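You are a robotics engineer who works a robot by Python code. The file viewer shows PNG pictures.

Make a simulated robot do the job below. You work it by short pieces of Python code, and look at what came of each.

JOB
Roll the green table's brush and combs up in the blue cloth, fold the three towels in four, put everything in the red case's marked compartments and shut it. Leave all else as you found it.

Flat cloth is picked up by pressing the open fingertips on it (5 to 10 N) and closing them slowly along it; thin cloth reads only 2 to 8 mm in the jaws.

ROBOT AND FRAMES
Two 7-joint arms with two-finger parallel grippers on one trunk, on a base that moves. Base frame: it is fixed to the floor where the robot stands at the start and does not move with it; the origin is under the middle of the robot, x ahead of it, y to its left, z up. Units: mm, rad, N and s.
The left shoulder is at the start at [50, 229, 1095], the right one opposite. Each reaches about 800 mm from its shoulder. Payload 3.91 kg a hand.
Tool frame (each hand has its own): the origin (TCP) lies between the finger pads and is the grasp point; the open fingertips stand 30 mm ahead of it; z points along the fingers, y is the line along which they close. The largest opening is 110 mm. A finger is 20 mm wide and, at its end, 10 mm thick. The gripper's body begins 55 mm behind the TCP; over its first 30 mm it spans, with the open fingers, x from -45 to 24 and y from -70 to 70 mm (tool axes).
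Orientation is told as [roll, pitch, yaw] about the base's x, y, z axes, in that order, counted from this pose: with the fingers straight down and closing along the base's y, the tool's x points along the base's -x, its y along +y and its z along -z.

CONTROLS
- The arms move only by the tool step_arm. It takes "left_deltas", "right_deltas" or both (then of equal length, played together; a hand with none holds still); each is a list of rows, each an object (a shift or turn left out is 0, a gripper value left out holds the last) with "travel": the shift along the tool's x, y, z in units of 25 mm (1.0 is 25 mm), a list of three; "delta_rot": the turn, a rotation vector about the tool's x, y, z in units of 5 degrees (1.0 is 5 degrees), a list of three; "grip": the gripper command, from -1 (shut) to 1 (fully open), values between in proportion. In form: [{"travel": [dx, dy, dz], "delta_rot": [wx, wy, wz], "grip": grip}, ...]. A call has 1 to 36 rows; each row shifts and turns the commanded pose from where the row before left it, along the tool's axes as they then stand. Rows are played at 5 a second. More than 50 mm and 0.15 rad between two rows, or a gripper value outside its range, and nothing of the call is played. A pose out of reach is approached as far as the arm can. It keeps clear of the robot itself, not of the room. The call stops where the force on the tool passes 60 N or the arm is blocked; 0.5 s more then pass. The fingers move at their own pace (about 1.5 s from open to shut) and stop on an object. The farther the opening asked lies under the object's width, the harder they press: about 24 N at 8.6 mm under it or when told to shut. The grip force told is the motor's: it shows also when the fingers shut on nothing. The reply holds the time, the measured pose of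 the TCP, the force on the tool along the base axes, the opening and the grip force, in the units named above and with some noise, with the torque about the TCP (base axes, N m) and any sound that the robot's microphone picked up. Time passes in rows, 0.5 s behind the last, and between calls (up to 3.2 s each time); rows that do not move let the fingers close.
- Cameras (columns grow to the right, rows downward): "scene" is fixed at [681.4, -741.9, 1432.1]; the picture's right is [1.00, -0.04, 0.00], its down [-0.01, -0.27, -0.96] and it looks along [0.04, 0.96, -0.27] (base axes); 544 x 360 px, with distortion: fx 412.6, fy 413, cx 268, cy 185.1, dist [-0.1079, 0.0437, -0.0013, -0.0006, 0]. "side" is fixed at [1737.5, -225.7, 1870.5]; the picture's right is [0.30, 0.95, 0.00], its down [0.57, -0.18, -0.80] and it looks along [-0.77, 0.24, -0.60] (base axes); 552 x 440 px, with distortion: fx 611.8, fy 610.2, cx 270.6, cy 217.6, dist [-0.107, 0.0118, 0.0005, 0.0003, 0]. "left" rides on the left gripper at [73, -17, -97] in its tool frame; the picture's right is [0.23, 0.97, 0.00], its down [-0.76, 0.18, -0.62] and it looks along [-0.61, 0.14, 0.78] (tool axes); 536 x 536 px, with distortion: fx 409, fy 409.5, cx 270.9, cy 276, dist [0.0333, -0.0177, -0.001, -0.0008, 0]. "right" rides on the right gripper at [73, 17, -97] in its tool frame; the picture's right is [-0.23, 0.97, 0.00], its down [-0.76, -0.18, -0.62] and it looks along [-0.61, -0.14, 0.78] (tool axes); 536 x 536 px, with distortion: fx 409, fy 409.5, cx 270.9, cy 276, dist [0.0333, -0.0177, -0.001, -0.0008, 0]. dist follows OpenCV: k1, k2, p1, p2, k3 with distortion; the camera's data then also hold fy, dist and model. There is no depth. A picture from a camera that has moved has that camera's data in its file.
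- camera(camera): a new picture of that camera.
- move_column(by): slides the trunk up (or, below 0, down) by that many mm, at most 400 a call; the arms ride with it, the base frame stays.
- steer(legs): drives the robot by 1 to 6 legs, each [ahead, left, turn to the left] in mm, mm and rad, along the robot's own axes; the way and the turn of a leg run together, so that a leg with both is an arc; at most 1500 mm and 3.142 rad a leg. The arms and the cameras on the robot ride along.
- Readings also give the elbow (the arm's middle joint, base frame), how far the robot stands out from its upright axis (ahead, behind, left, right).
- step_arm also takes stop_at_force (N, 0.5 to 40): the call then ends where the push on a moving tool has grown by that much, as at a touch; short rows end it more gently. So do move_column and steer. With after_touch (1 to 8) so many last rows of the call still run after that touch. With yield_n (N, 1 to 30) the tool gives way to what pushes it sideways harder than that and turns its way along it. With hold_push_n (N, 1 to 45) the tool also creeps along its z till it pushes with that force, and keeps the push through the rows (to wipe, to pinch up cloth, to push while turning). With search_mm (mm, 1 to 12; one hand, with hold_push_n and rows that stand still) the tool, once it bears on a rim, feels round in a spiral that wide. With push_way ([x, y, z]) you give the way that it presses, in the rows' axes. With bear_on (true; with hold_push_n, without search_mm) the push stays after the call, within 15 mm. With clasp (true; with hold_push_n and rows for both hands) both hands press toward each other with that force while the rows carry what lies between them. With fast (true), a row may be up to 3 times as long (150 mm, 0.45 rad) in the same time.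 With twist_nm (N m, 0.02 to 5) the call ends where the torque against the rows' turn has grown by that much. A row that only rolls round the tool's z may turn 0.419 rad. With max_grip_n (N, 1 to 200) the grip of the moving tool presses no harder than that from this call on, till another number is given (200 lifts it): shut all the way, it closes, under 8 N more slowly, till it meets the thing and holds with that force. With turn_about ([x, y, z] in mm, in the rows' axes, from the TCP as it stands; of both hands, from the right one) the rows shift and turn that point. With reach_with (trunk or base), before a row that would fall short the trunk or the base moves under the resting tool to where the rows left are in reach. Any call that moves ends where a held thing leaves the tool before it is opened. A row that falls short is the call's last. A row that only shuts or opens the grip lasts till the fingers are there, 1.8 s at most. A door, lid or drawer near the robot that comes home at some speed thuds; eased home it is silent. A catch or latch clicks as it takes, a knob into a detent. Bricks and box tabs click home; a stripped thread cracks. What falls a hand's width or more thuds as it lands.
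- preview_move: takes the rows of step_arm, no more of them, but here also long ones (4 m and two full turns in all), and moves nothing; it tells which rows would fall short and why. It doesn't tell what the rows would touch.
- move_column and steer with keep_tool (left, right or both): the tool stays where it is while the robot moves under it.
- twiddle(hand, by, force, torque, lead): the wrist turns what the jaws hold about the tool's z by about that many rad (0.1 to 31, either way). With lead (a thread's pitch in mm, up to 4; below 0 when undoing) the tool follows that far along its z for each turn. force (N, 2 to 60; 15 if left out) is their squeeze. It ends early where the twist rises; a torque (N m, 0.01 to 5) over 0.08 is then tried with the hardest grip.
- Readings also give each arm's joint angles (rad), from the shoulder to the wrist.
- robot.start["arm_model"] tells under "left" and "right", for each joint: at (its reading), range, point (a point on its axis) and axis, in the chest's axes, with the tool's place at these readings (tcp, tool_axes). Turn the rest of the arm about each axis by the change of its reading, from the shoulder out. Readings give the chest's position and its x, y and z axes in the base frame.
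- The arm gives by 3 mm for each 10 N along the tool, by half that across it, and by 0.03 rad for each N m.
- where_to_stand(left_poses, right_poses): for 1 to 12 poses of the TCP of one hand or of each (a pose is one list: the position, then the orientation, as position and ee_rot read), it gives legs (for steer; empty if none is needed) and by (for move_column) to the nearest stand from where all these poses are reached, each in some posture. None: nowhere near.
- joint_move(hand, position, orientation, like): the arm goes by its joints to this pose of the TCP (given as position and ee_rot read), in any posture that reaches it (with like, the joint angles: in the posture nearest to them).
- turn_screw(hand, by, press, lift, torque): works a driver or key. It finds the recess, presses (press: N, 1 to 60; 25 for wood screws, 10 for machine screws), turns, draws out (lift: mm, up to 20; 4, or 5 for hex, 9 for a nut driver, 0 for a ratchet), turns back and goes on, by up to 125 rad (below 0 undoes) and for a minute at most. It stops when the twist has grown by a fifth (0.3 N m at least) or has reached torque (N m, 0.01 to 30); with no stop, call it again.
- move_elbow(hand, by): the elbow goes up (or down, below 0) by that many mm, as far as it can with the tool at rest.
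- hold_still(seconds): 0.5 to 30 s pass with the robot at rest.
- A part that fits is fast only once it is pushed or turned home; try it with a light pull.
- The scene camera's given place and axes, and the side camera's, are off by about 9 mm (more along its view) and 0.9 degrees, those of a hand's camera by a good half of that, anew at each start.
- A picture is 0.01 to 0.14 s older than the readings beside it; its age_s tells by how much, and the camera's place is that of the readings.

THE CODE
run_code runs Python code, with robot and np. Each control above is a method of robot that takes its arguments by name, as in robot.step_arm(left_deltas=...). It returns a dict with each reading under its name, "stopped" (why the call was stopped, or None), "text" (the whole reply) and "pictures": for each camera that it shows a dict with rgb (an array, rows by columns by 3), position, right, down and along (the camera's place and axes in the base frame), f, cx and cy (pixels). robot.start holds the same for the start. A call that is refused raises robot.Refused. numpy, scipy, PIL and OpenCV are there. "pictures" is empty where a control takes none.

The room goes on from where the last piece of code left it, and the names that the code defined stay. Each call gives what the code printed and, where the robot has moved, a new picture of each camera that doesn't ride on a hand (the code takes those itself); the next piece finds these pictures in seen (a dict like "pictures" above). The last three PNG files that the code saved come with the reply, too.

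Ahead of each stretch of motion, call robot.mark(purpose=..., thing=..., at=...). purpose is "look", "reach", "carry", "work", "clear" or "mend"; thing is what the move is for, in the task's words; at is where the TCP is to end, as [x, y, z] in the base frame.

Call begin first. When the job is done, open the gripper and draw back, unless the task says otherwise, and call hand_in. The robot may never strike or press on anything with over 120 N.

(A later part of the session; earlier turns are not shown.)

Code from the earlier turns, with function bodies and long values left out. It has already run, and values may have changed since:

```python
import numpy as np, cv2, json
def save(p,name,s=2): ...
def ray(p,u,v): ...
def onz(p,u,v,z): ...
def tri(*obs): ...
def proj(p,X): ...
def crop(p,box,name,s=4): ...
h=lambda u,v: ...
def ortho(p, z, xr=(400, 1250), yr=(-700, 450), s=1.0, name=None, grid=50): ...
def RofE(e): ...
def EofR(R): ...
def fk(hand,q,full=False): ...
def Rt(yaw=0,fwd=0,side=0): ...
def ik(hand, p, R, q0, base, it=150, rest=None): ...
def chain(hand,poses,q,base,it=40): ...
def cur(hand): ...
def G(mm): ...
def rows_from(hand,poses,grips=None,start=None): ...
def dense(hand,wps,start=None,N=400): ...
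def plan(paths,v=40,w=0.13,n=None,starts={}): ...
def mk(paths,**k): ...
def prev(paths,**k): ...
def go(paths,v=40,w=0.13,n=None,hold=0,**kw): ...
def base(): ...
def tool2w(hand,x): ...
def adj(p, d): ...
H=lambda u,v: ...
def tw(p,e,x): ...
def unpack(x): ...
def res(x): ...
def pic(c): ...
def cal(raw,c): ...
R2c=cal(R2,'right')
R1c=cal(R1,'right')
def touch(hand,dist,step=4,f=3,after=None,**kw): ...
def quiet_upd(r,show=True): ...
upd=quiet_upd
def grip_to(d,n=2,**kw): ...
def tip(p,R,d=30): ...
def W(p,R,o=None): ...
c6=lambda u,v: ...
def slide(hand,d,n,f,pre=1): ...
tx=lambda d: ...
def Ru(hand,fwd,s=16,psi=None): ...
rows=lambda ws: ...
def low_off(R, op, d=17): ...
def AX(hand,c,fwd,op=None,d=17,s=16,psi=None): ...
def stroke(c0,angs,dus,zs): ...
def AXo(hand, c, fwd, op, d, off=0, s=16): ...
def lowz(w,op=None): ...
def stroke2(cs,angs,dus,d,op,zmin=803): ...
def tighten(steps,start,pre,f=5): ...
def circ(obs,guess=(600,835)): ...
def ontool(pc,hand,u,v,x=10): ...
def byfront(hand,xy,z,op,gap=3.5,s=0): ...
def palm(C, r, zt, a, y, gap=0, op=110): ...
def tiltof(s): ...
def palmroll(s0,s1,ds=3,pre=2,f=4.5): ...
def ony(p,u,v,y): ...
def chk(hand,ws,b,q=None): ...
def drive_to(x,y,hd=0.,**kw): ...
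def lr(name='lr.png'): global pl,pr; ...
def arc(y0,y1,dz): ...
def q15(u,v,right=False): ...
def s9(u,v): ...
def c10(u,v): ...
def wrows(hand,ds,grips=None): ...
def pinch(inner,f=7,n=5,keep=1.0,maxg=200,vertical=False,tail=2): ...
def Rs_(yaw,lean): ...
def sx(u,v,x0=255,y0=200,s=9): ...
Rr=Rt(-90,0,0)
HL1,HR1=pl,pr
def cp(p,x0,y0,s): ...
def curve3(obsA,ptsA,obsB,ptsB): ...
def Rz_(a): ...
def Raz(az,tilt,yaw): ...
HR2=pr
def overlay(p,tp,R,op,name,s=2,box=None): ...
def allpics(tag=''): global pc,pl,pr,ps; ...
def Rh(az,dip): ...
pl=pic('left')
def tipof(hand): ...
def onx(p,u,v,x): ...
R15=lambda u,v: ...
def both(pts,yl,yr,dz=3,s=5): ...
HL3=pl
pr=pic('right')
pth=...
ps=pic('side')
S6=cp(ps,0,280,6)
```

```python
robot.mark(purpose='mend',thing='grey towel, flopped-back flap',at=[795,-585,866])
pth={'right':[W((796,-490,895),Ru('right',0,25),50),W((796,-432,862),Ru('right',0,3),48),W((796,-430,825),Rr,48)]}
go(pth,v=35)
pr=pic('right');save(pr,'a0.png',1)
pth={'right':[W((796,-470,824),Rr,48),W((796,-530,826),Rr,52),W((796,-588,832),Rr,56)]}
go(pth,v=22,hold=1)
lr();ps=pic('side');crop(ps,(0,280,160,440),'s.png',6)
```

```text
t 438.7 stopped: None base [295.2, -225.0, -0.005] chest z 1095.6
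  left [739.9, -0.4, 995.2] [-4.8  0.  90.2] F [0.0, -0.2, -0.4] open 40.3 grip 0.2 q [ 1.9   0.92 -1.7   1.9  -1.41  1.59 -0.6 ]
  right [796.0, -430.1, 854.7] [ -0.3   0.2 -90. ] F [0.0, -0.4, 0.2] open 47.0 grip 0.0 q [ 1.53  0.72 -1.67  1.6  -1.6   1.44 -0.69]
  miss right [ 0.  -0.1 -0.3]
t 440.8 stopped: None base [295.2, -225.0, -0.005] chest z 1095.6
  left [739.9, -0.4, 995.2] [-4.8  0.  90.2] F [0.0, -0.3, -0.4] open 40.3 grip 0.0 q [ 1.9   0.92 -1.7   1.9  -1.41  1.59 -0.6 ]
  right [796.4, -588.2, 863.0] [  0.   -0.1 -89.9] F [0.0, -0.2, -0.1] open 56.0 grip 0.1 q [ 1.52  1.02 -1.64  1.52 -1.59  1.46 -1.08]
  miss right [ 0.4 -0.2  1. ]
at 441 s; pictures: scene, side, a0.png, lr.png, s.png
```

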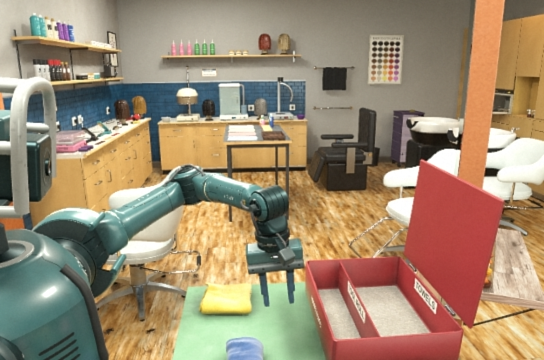

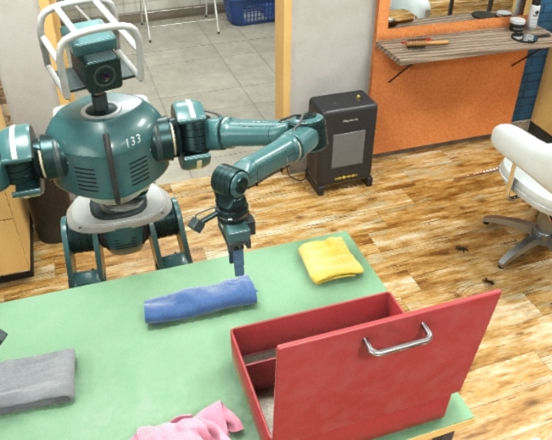

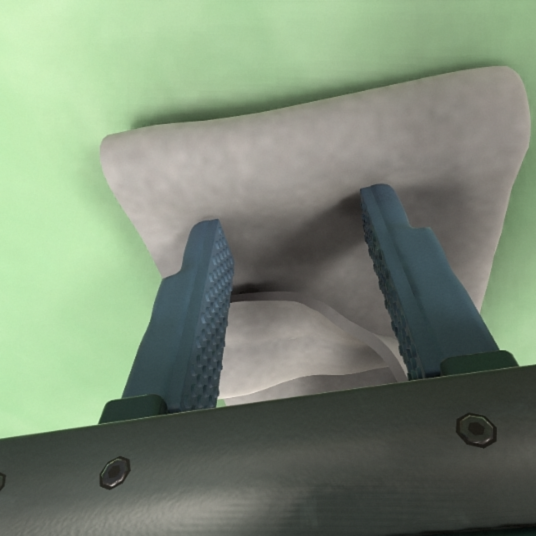

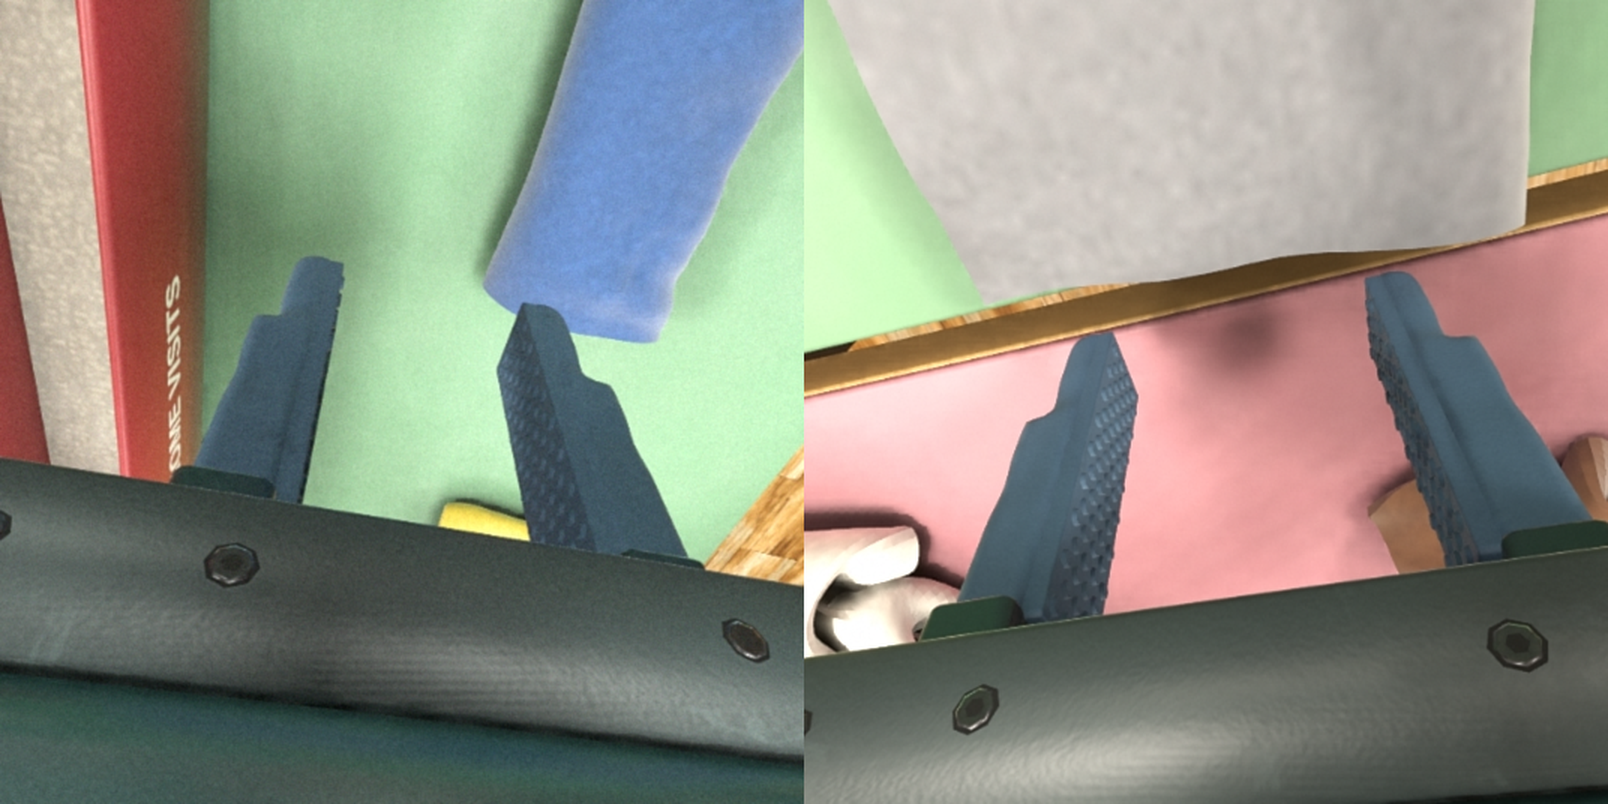

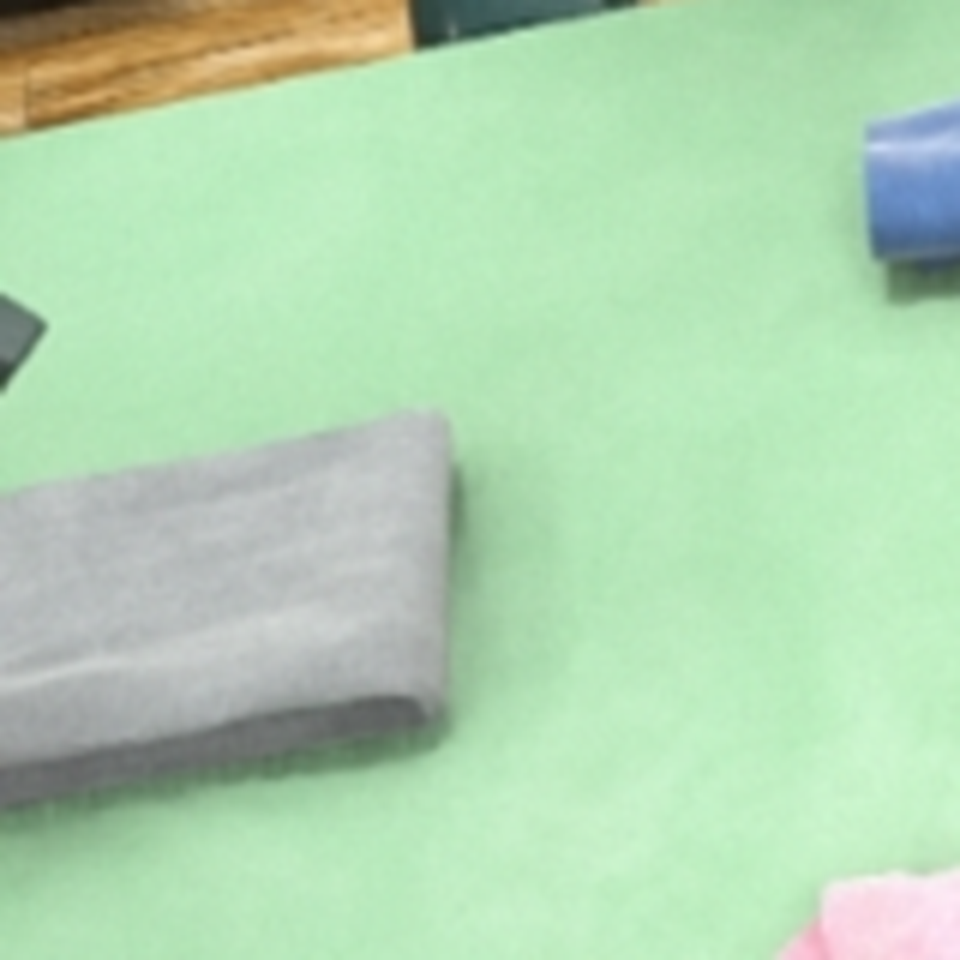

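```python
crop(HL3,(0,0,160,310),'a.png',4);crop(HL1,(150,180,440,335),'b.png',5);crop(R1c,(280,230,460,340),'c.png',8)
```

```text
at 441 s; pictures: a.png, b.png, c.png
```

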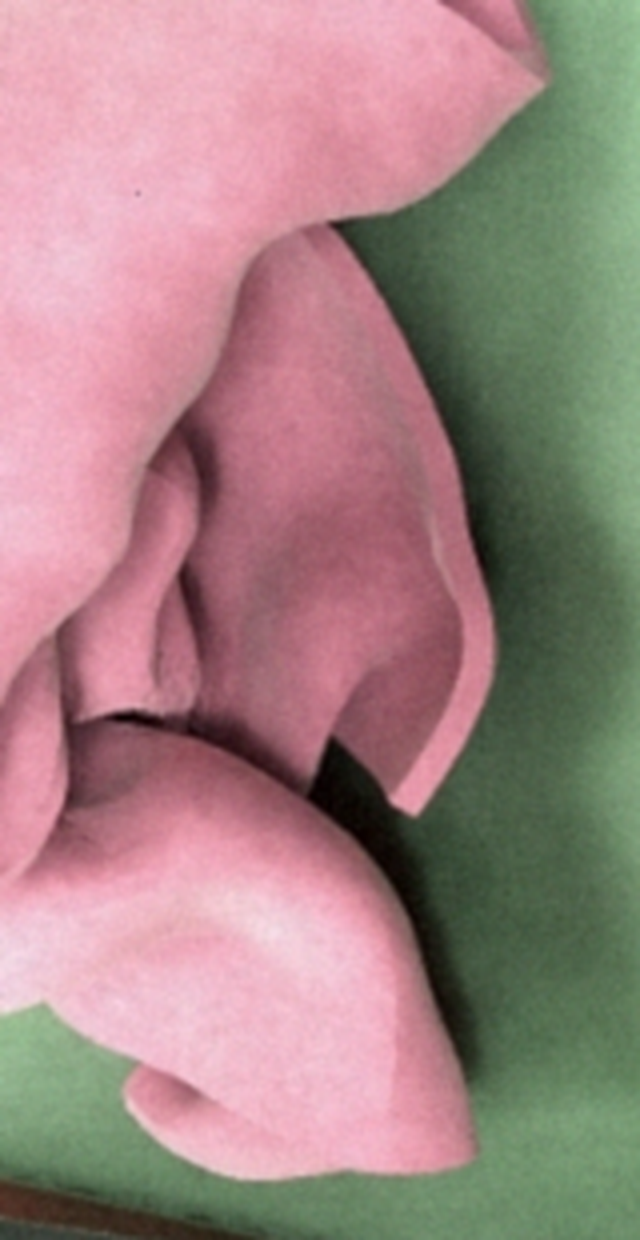

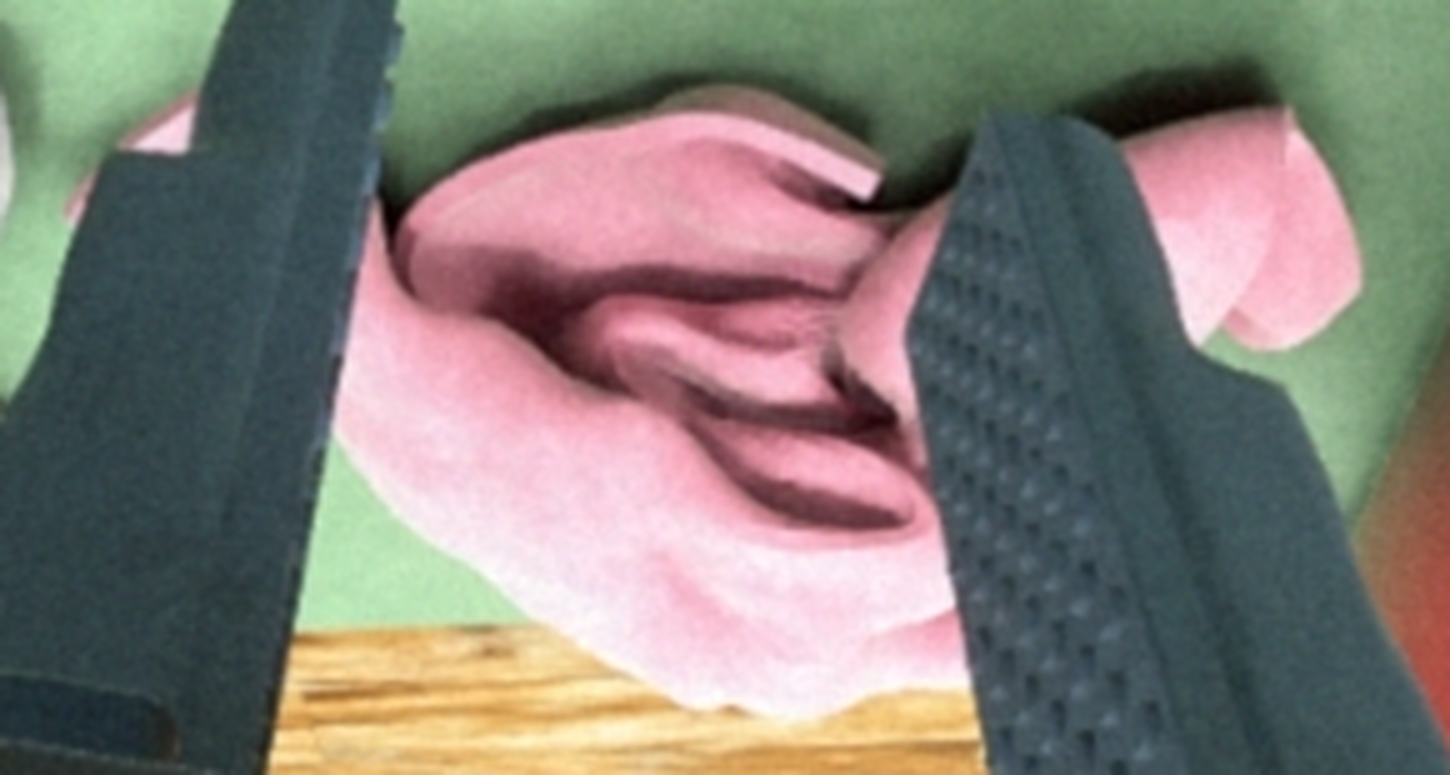

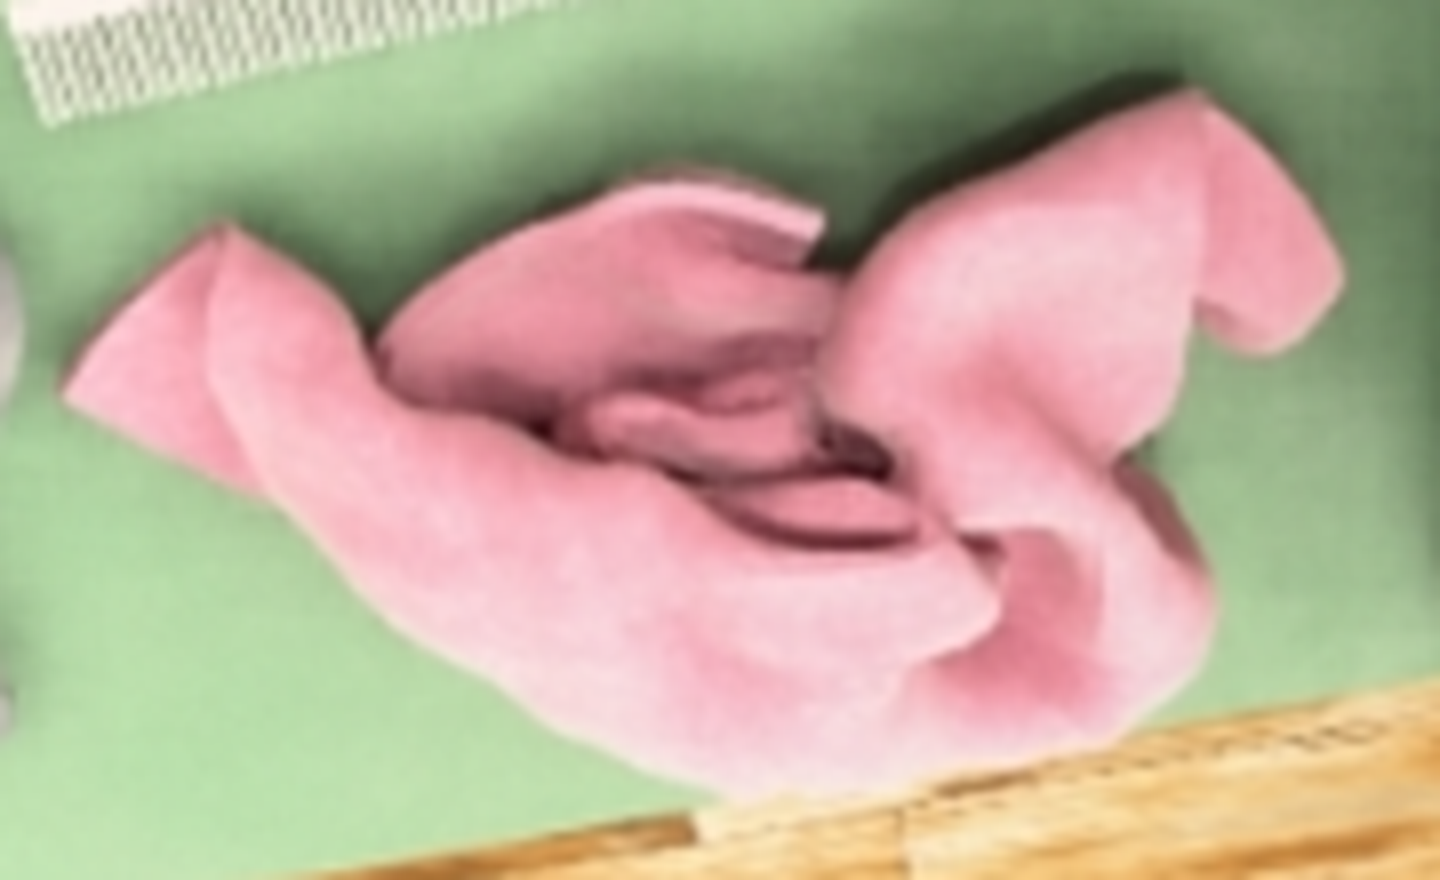

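```python
A3=cp(HL3,0,0,4);A1=cp(HL1,150,180,5);B1=cp(R1c,280,230,8)
print('corner',tri(A3(405,808),A1(873,187),B1(818,222)),tri(A3(405,808),A1(873,187)))
print('top edge');curve3(A1,[(810,155),(750,128),(690,120),(600,135),(500,165)],A3,[(405,808),(450,740),(478,660),(470,590),(445,500),(410,380),(350,260)])
print('side edge end',tri(A3(332,737),A1(880,165)),onz(*A3(332,737),803).round(),onz(*A3(312,792),803).round())
print('far corner',tri(B1(62,398),cp(HR1,0,0,2)(922,415),cp(HR2,0,0,2)(212,85)))
print('neighbour fold',onz(*A3(310,795),820).round(),onz(*B1(870,250),820).round())
```

```text
corner (array([ 984.5, -168.4,  831.8]), [0.7, 2.1, 2.6]) (array([ 986.2, -166.1,  829.1]), [0.2, 0.2])
top edge
(810, 155) [443. 751.] (array([ 981.4, -176.1,  826.6]), [0.1, 0.1])
(750, 128) [469. 685.] (array([ 979.5, -185.6,  822.1]), [0.0, 0.0])
(690, 120) [473. 616.] (array([ 980.5, -195.1,  818.8]), [0.0, 0.0])
(600, 135) [445. 501.] (array([ 986.3, -209.9,  815.7]), [0.0, 0.0])
(500, 165) [403. 366.] (array([ 992.4, -227. ,  815.9]), [0.0, 0.0])
side edge end (array([1011.6, -160.2,  799.1]), [0.3, 0.3]) [1010. -162.  803.] [1014. -151.  803.]
far corner (array([1011.6, -310.8,  806.8]), [0.7, 1.3, 0.6])
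neighbour fold [1005. -159.  820.] [1002. -161.  820.]
at 441 s; pictures: none, as the robot has not moved
```

```python
def Rzx(z,x):
    z=np.array(z,float);z/=np.linalg.norm(z);x=np.array(x,float);x-=z*(x@z);x/=np.linalg.norm(x);return np.stack([x,np.cross(z,x),z],1)
Rp=Rzx((0.56,0.03,-0.83),(-0.15,-0.98,-0.15));tp=np.array([994,-177,814.5])
robot.mark(purpose='reach',thing='pink towel, a corner',at=(tp-Rp[:,2]*30).round().tolist())
pth={'left':[W((830,-120,950),Ru('left',16,0),30),W(tp-Rp[:,2]*100,Rp,20),W(tp-Rp[:,2]*40,Rp,20)],
     'right':[W((794,-585,880),Ru('right',0,12),50),W((790,-545,930),Ru('right',0,40),44),W((790,-510,945),Ru('right',0,60),40)]}
prev(pth)
go(pth,hold=1)
lr();overlay(pl,tp,Rp,20,'a.png',4,(130,80,430,340))
```

```text
12 rows: every row is in reach
t 443.7 stopped: None base [295.2, -225.0, -0.005] chest z 1094.9
  left [954.5, -179.3, 871.7] [-33.2  -8.3  80.9] F [0.4, 0.9, -1.0] open 20.4 grip 0.1 q [ 1.6   0.17 -1.85  1.11 -1.99  1.04 -0.64]
  right [789.1, -536.0, 960.1] [  0.4  59.9 -89.9] F [0.0, -0.5, -0.6] open 40.0 grip 0.0 q [ 1.33  1.14 -1.35  1.32 -0.62  1.4  -1.51]
  miss left [-0.4 -0.2 -0.8]
  miss right [-0.9 -0.   0.1]
at 444 s; pictures: scene, side, lr.png, a.png
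```

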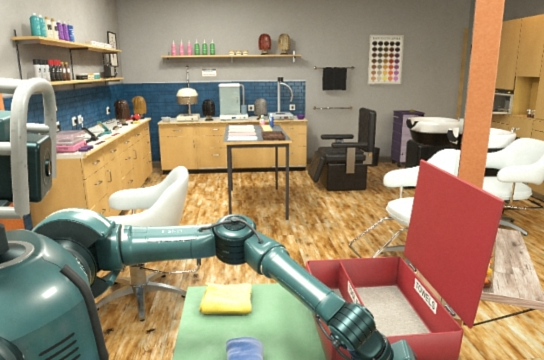

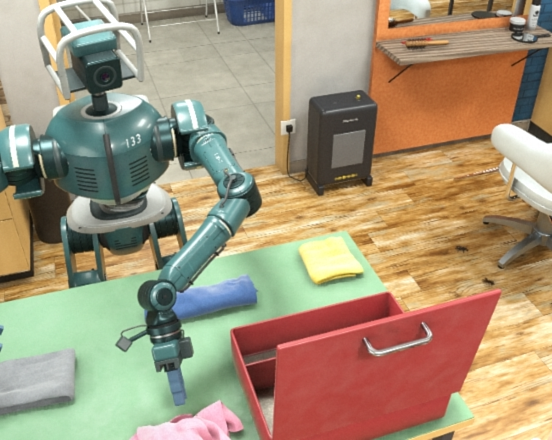

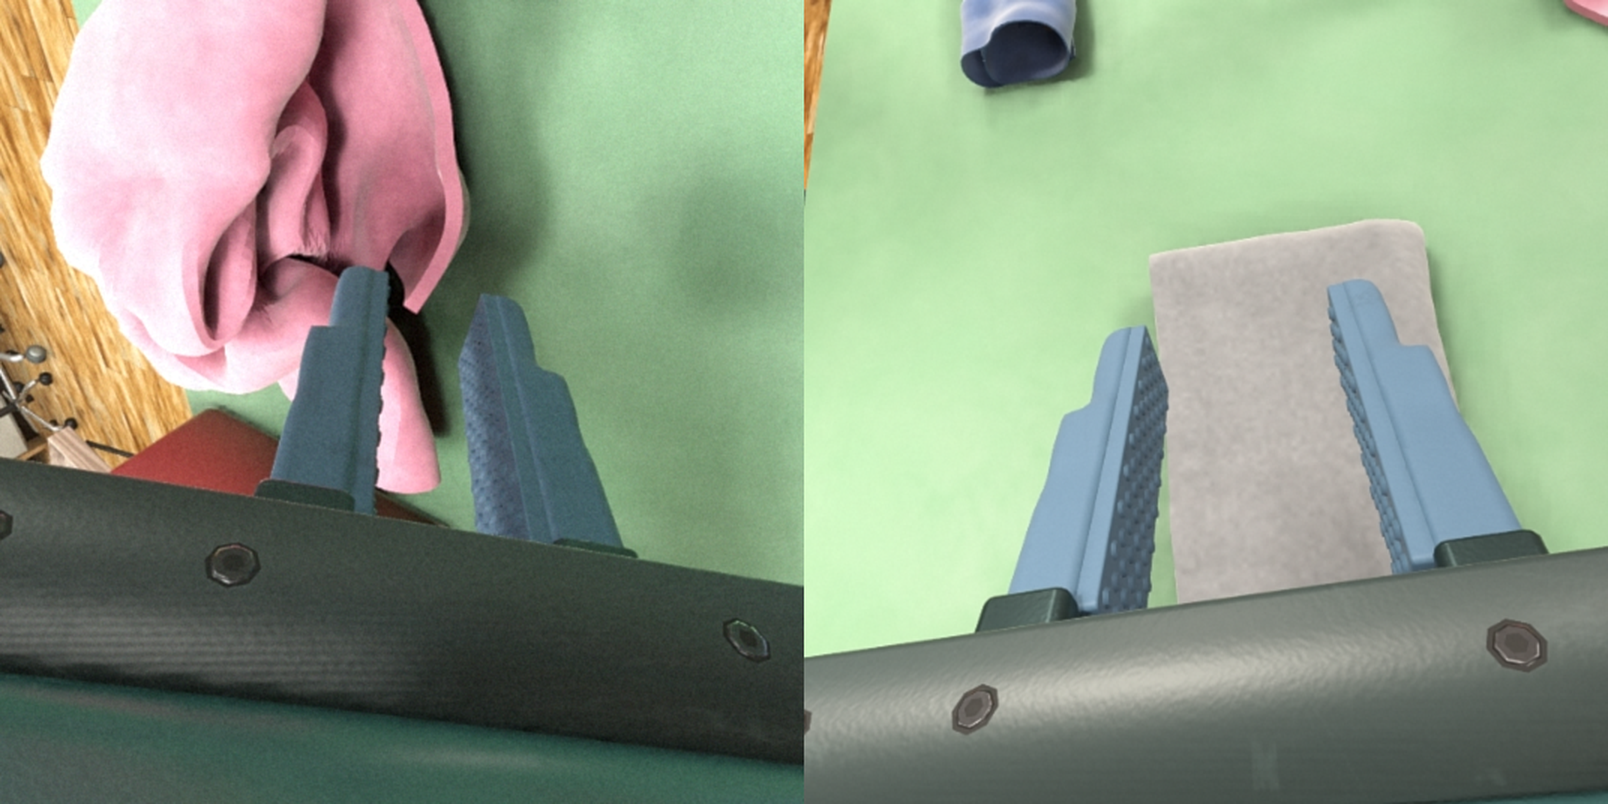

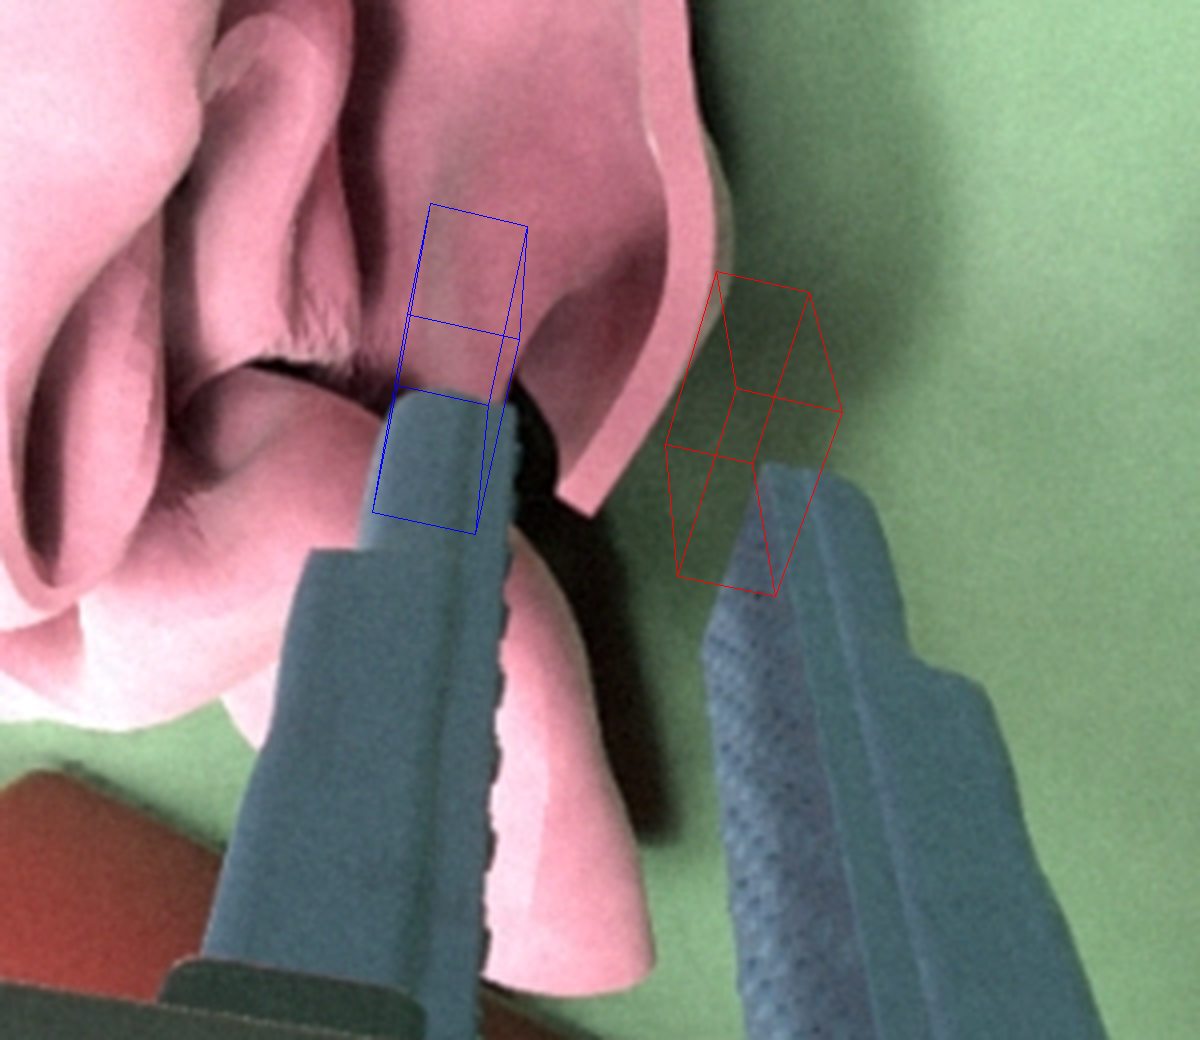

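```python
A4=cp(pl,130,80,4)
print(tri(A4(575,507),A3(405,808),A1(873,187)))
print('side edge',tri(A4(513,372),A3(332,737)))
tp=np.array([993,-176,815.5])
go({'left':[W(tp-Rp[:,2]*14,Rp,20),W(tp,Rp,18)]},v=16,stop_at_force=6)
pl=pic('left');crop(pl,(130,80,430,340),'a0.png',3)
upd(robot.step_arm(left_deltas=[{'grip':-1},{}]))
pl=pic('left');crop(pl,(130,80,430,340),'a.png',3)
```

```text
(array([ 986.6, -166. ,  828.9]), [0.4, 0.3, 0.1])
side edge (array([1003.9, -169.6,  816. ]), [1.3, 1.3])
t 445.7 stopped: None base [295.2, -225.0, -0.005] chest z 1094.9
  left [975.2, -177.3, 840.5] [-33.2  -8.3  80.9] F [0.3, 0.8, -1.0] open 17.4 grip 0.1 q [ 1.52  0.11 -1.86  0.93 -1.98  0.97 -0.72]
  right [789.0, -536.0, 959.8] [  0.4  59.8 -89.9] F [0.1, -0.5, -0.6] open 40.0 grip 0.1 q [ 1.33  1.14 -1.35  1.32 -0.62  1.41 -1.51]
  miss left [-1.  -0.4  0.1]
t 446.7 stopped: None base [295.2, -225.0, -0.005] chest z 1094.9
  left [975.4, -177.0, 840.5] [-33.2  -8.3  80.9] F [0.2, 0.8, -0.9] open 0.0 grip 16.9 q [ 1.52  0.11 -1.86  0.93 -1.98  0.97 -0.72]
  right [789.1, -535.9, 959.8] [  0.4  59.8 -89.9] F [0.2, -0.5, -0.5] open 40.0 grip 0.0 q [ 1.33  1.14 -1.35  1.32 -0.62  1.41 -1.51]
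  extra {'left_mean force': [0.21, 0.75, -0.88], 'right_mean force': [0.05, -0.51, -0.55]}
at 447 s; pictures: scene, side, a0.png, a.png
```

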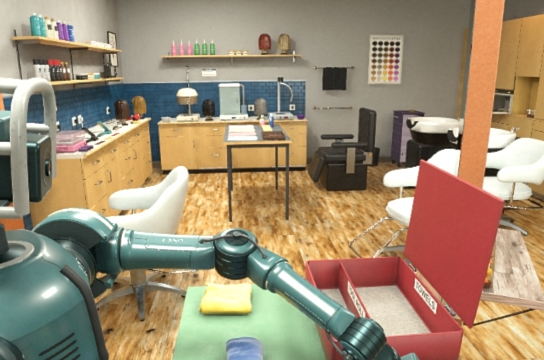

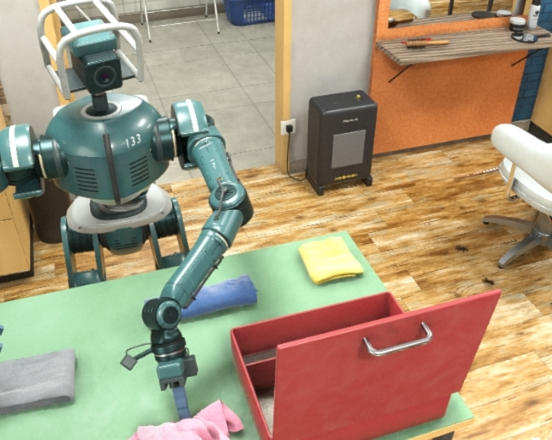

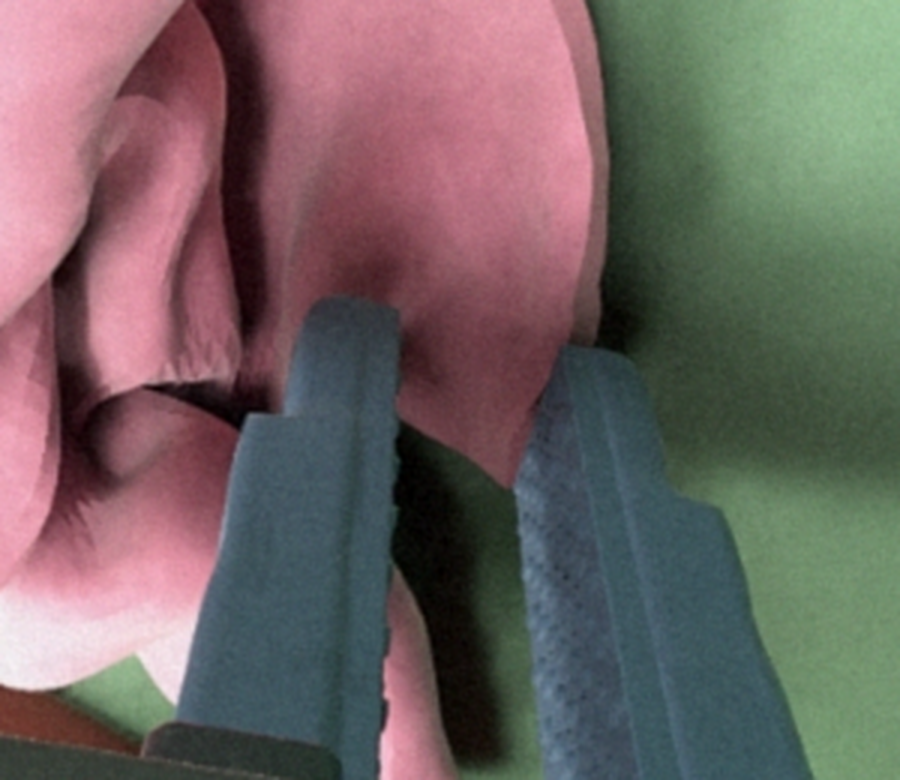

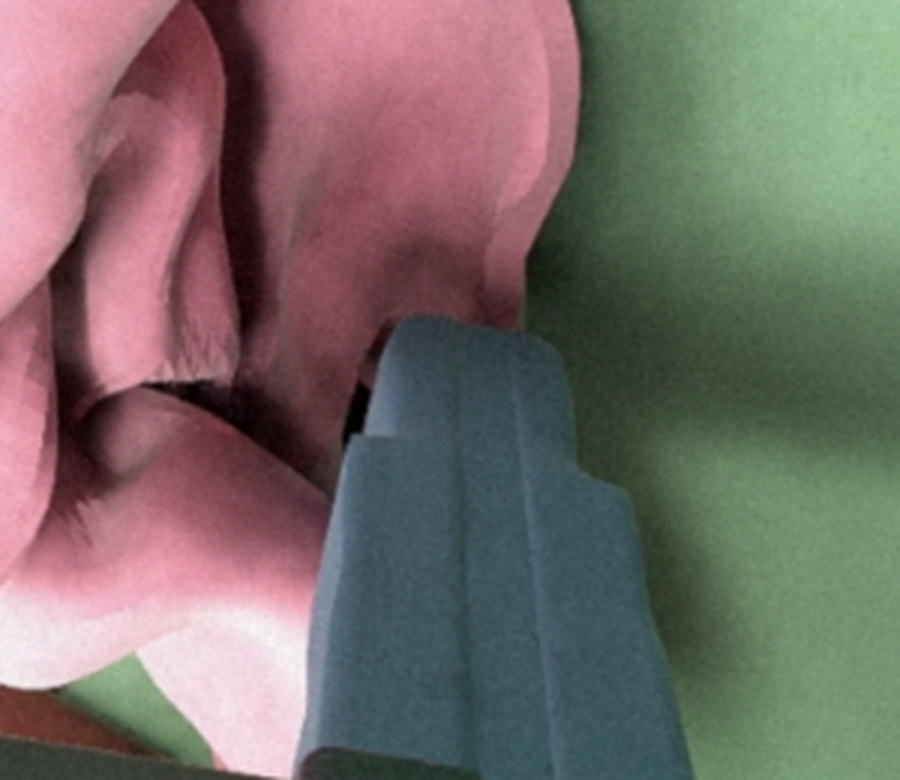

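```python
robot.mark(purpose='mend',thing='pink towel, missed corner',at=[978,-178,855])
Rp=Rzx((0.55,0.0,-0.835),(-0.12,-0.99,-0.08))
go({'left':[W(np.array([984,-177,836.]),Rp,28)]},n=4,hold=1)
pl=pic('left');crop(pl,(130,80,430,340),'a.png',4)
```

```text
t 447.9 stopped: None base [295.2, -225.0, -0.005] chest z 1094.9
  left [967.4, -176.9, 861.5] [-33.2  -4.2  83.2] F [0.4, 0.7, -0.9] open 28.0 grip 0.1 q [ 1.56  0.16 -1.83  1.03 -1.96  1.   -0.65]
  right [789.1, -536.0, 959.7] [  0.4  59.8 -89.9] F [0.1, -0.4, -0.6] open 40.0 grip 0.0 q [ 1.33  1.14 -1.35  1.32 -0.62  1.41 -1.51]
  miss left [-0.1  0.1  0.4]
at 448 s; pictures: scene, side, a.png
```

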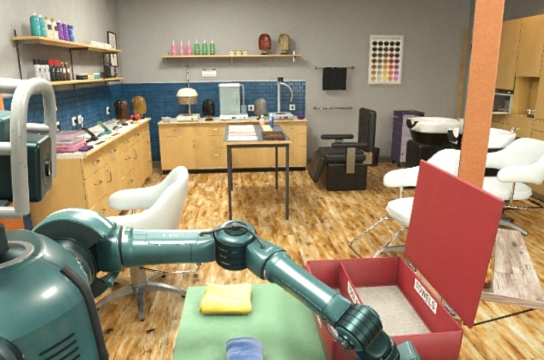

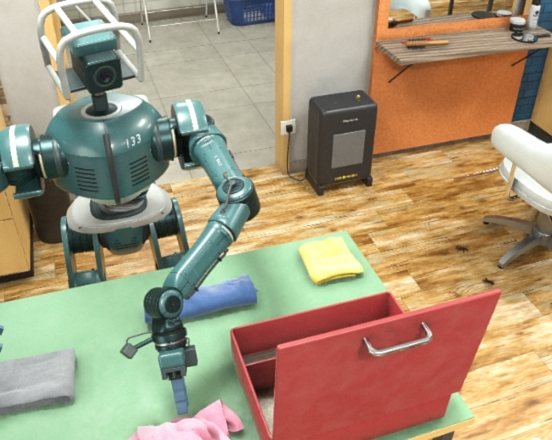

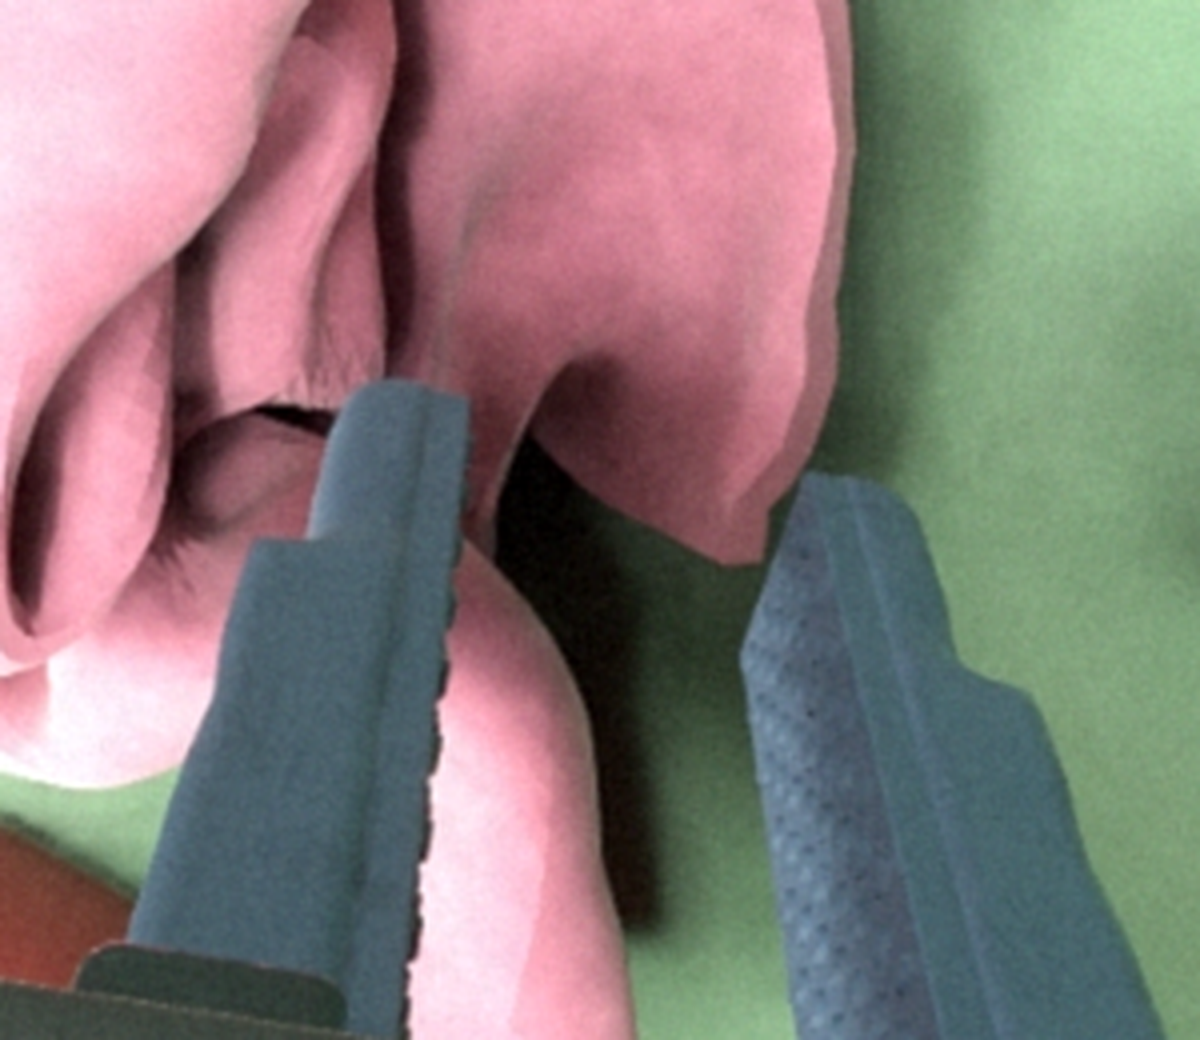

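```python
ps=pic('side');crop(ps,(150,390,230,440),'s.png',14)
A4=cp(pl,130,80,4)
for z in (808,814,820,826):
    X=onz(*A4(742,560),z);print(z,X.round(),((proj(ps,X)[0]-[150,390]+.5)*14).round(),[onz(*A4(u,v),z).round()[:2] for u,v in [(820,380),(835,150),(530,435),(590,360)]])
```

```text
808 [ 984. -161.  808.] [637. 360.] [array([ 979., -183.]), array([ 982., -203.]), array([1011., -166.]), array([1005., -177.])]
814 [ 981. -165.  814.] [605. 327.] [array([ 977., -185.]), array([ 980., -205.]), array([1008., -169.]), array([1001., -180.])]
820 [ 978. -168.  820.] [573. 294.] [array([ 974., -188.]), array([ 977., -207.]), array([1004., -173.]), array([ 998., -183.])]
826 [ 976. -172.  826.] [541. 261.] [array([ 972., -191.]), array([ 974., -209.]), array([1000., -176.]), array([ 994., -186.])]
at 448 s; pictures: s.png
```

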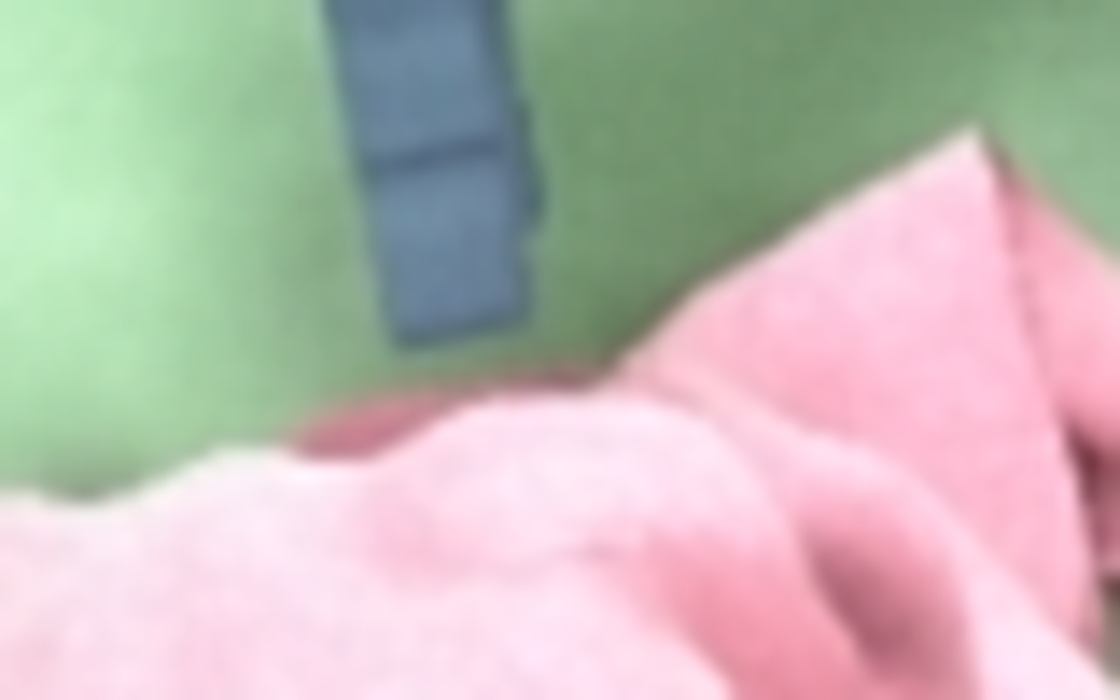

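```python
crop(HR1,(440,140,536,280),'a.png',8);crop(HR2,(0,0,130,110),'b.png',9);crop(R2c,(370,130,536,300),'c.png',6)
```

```text
at 448 s; pictures: a.png, b.png, c.png
```

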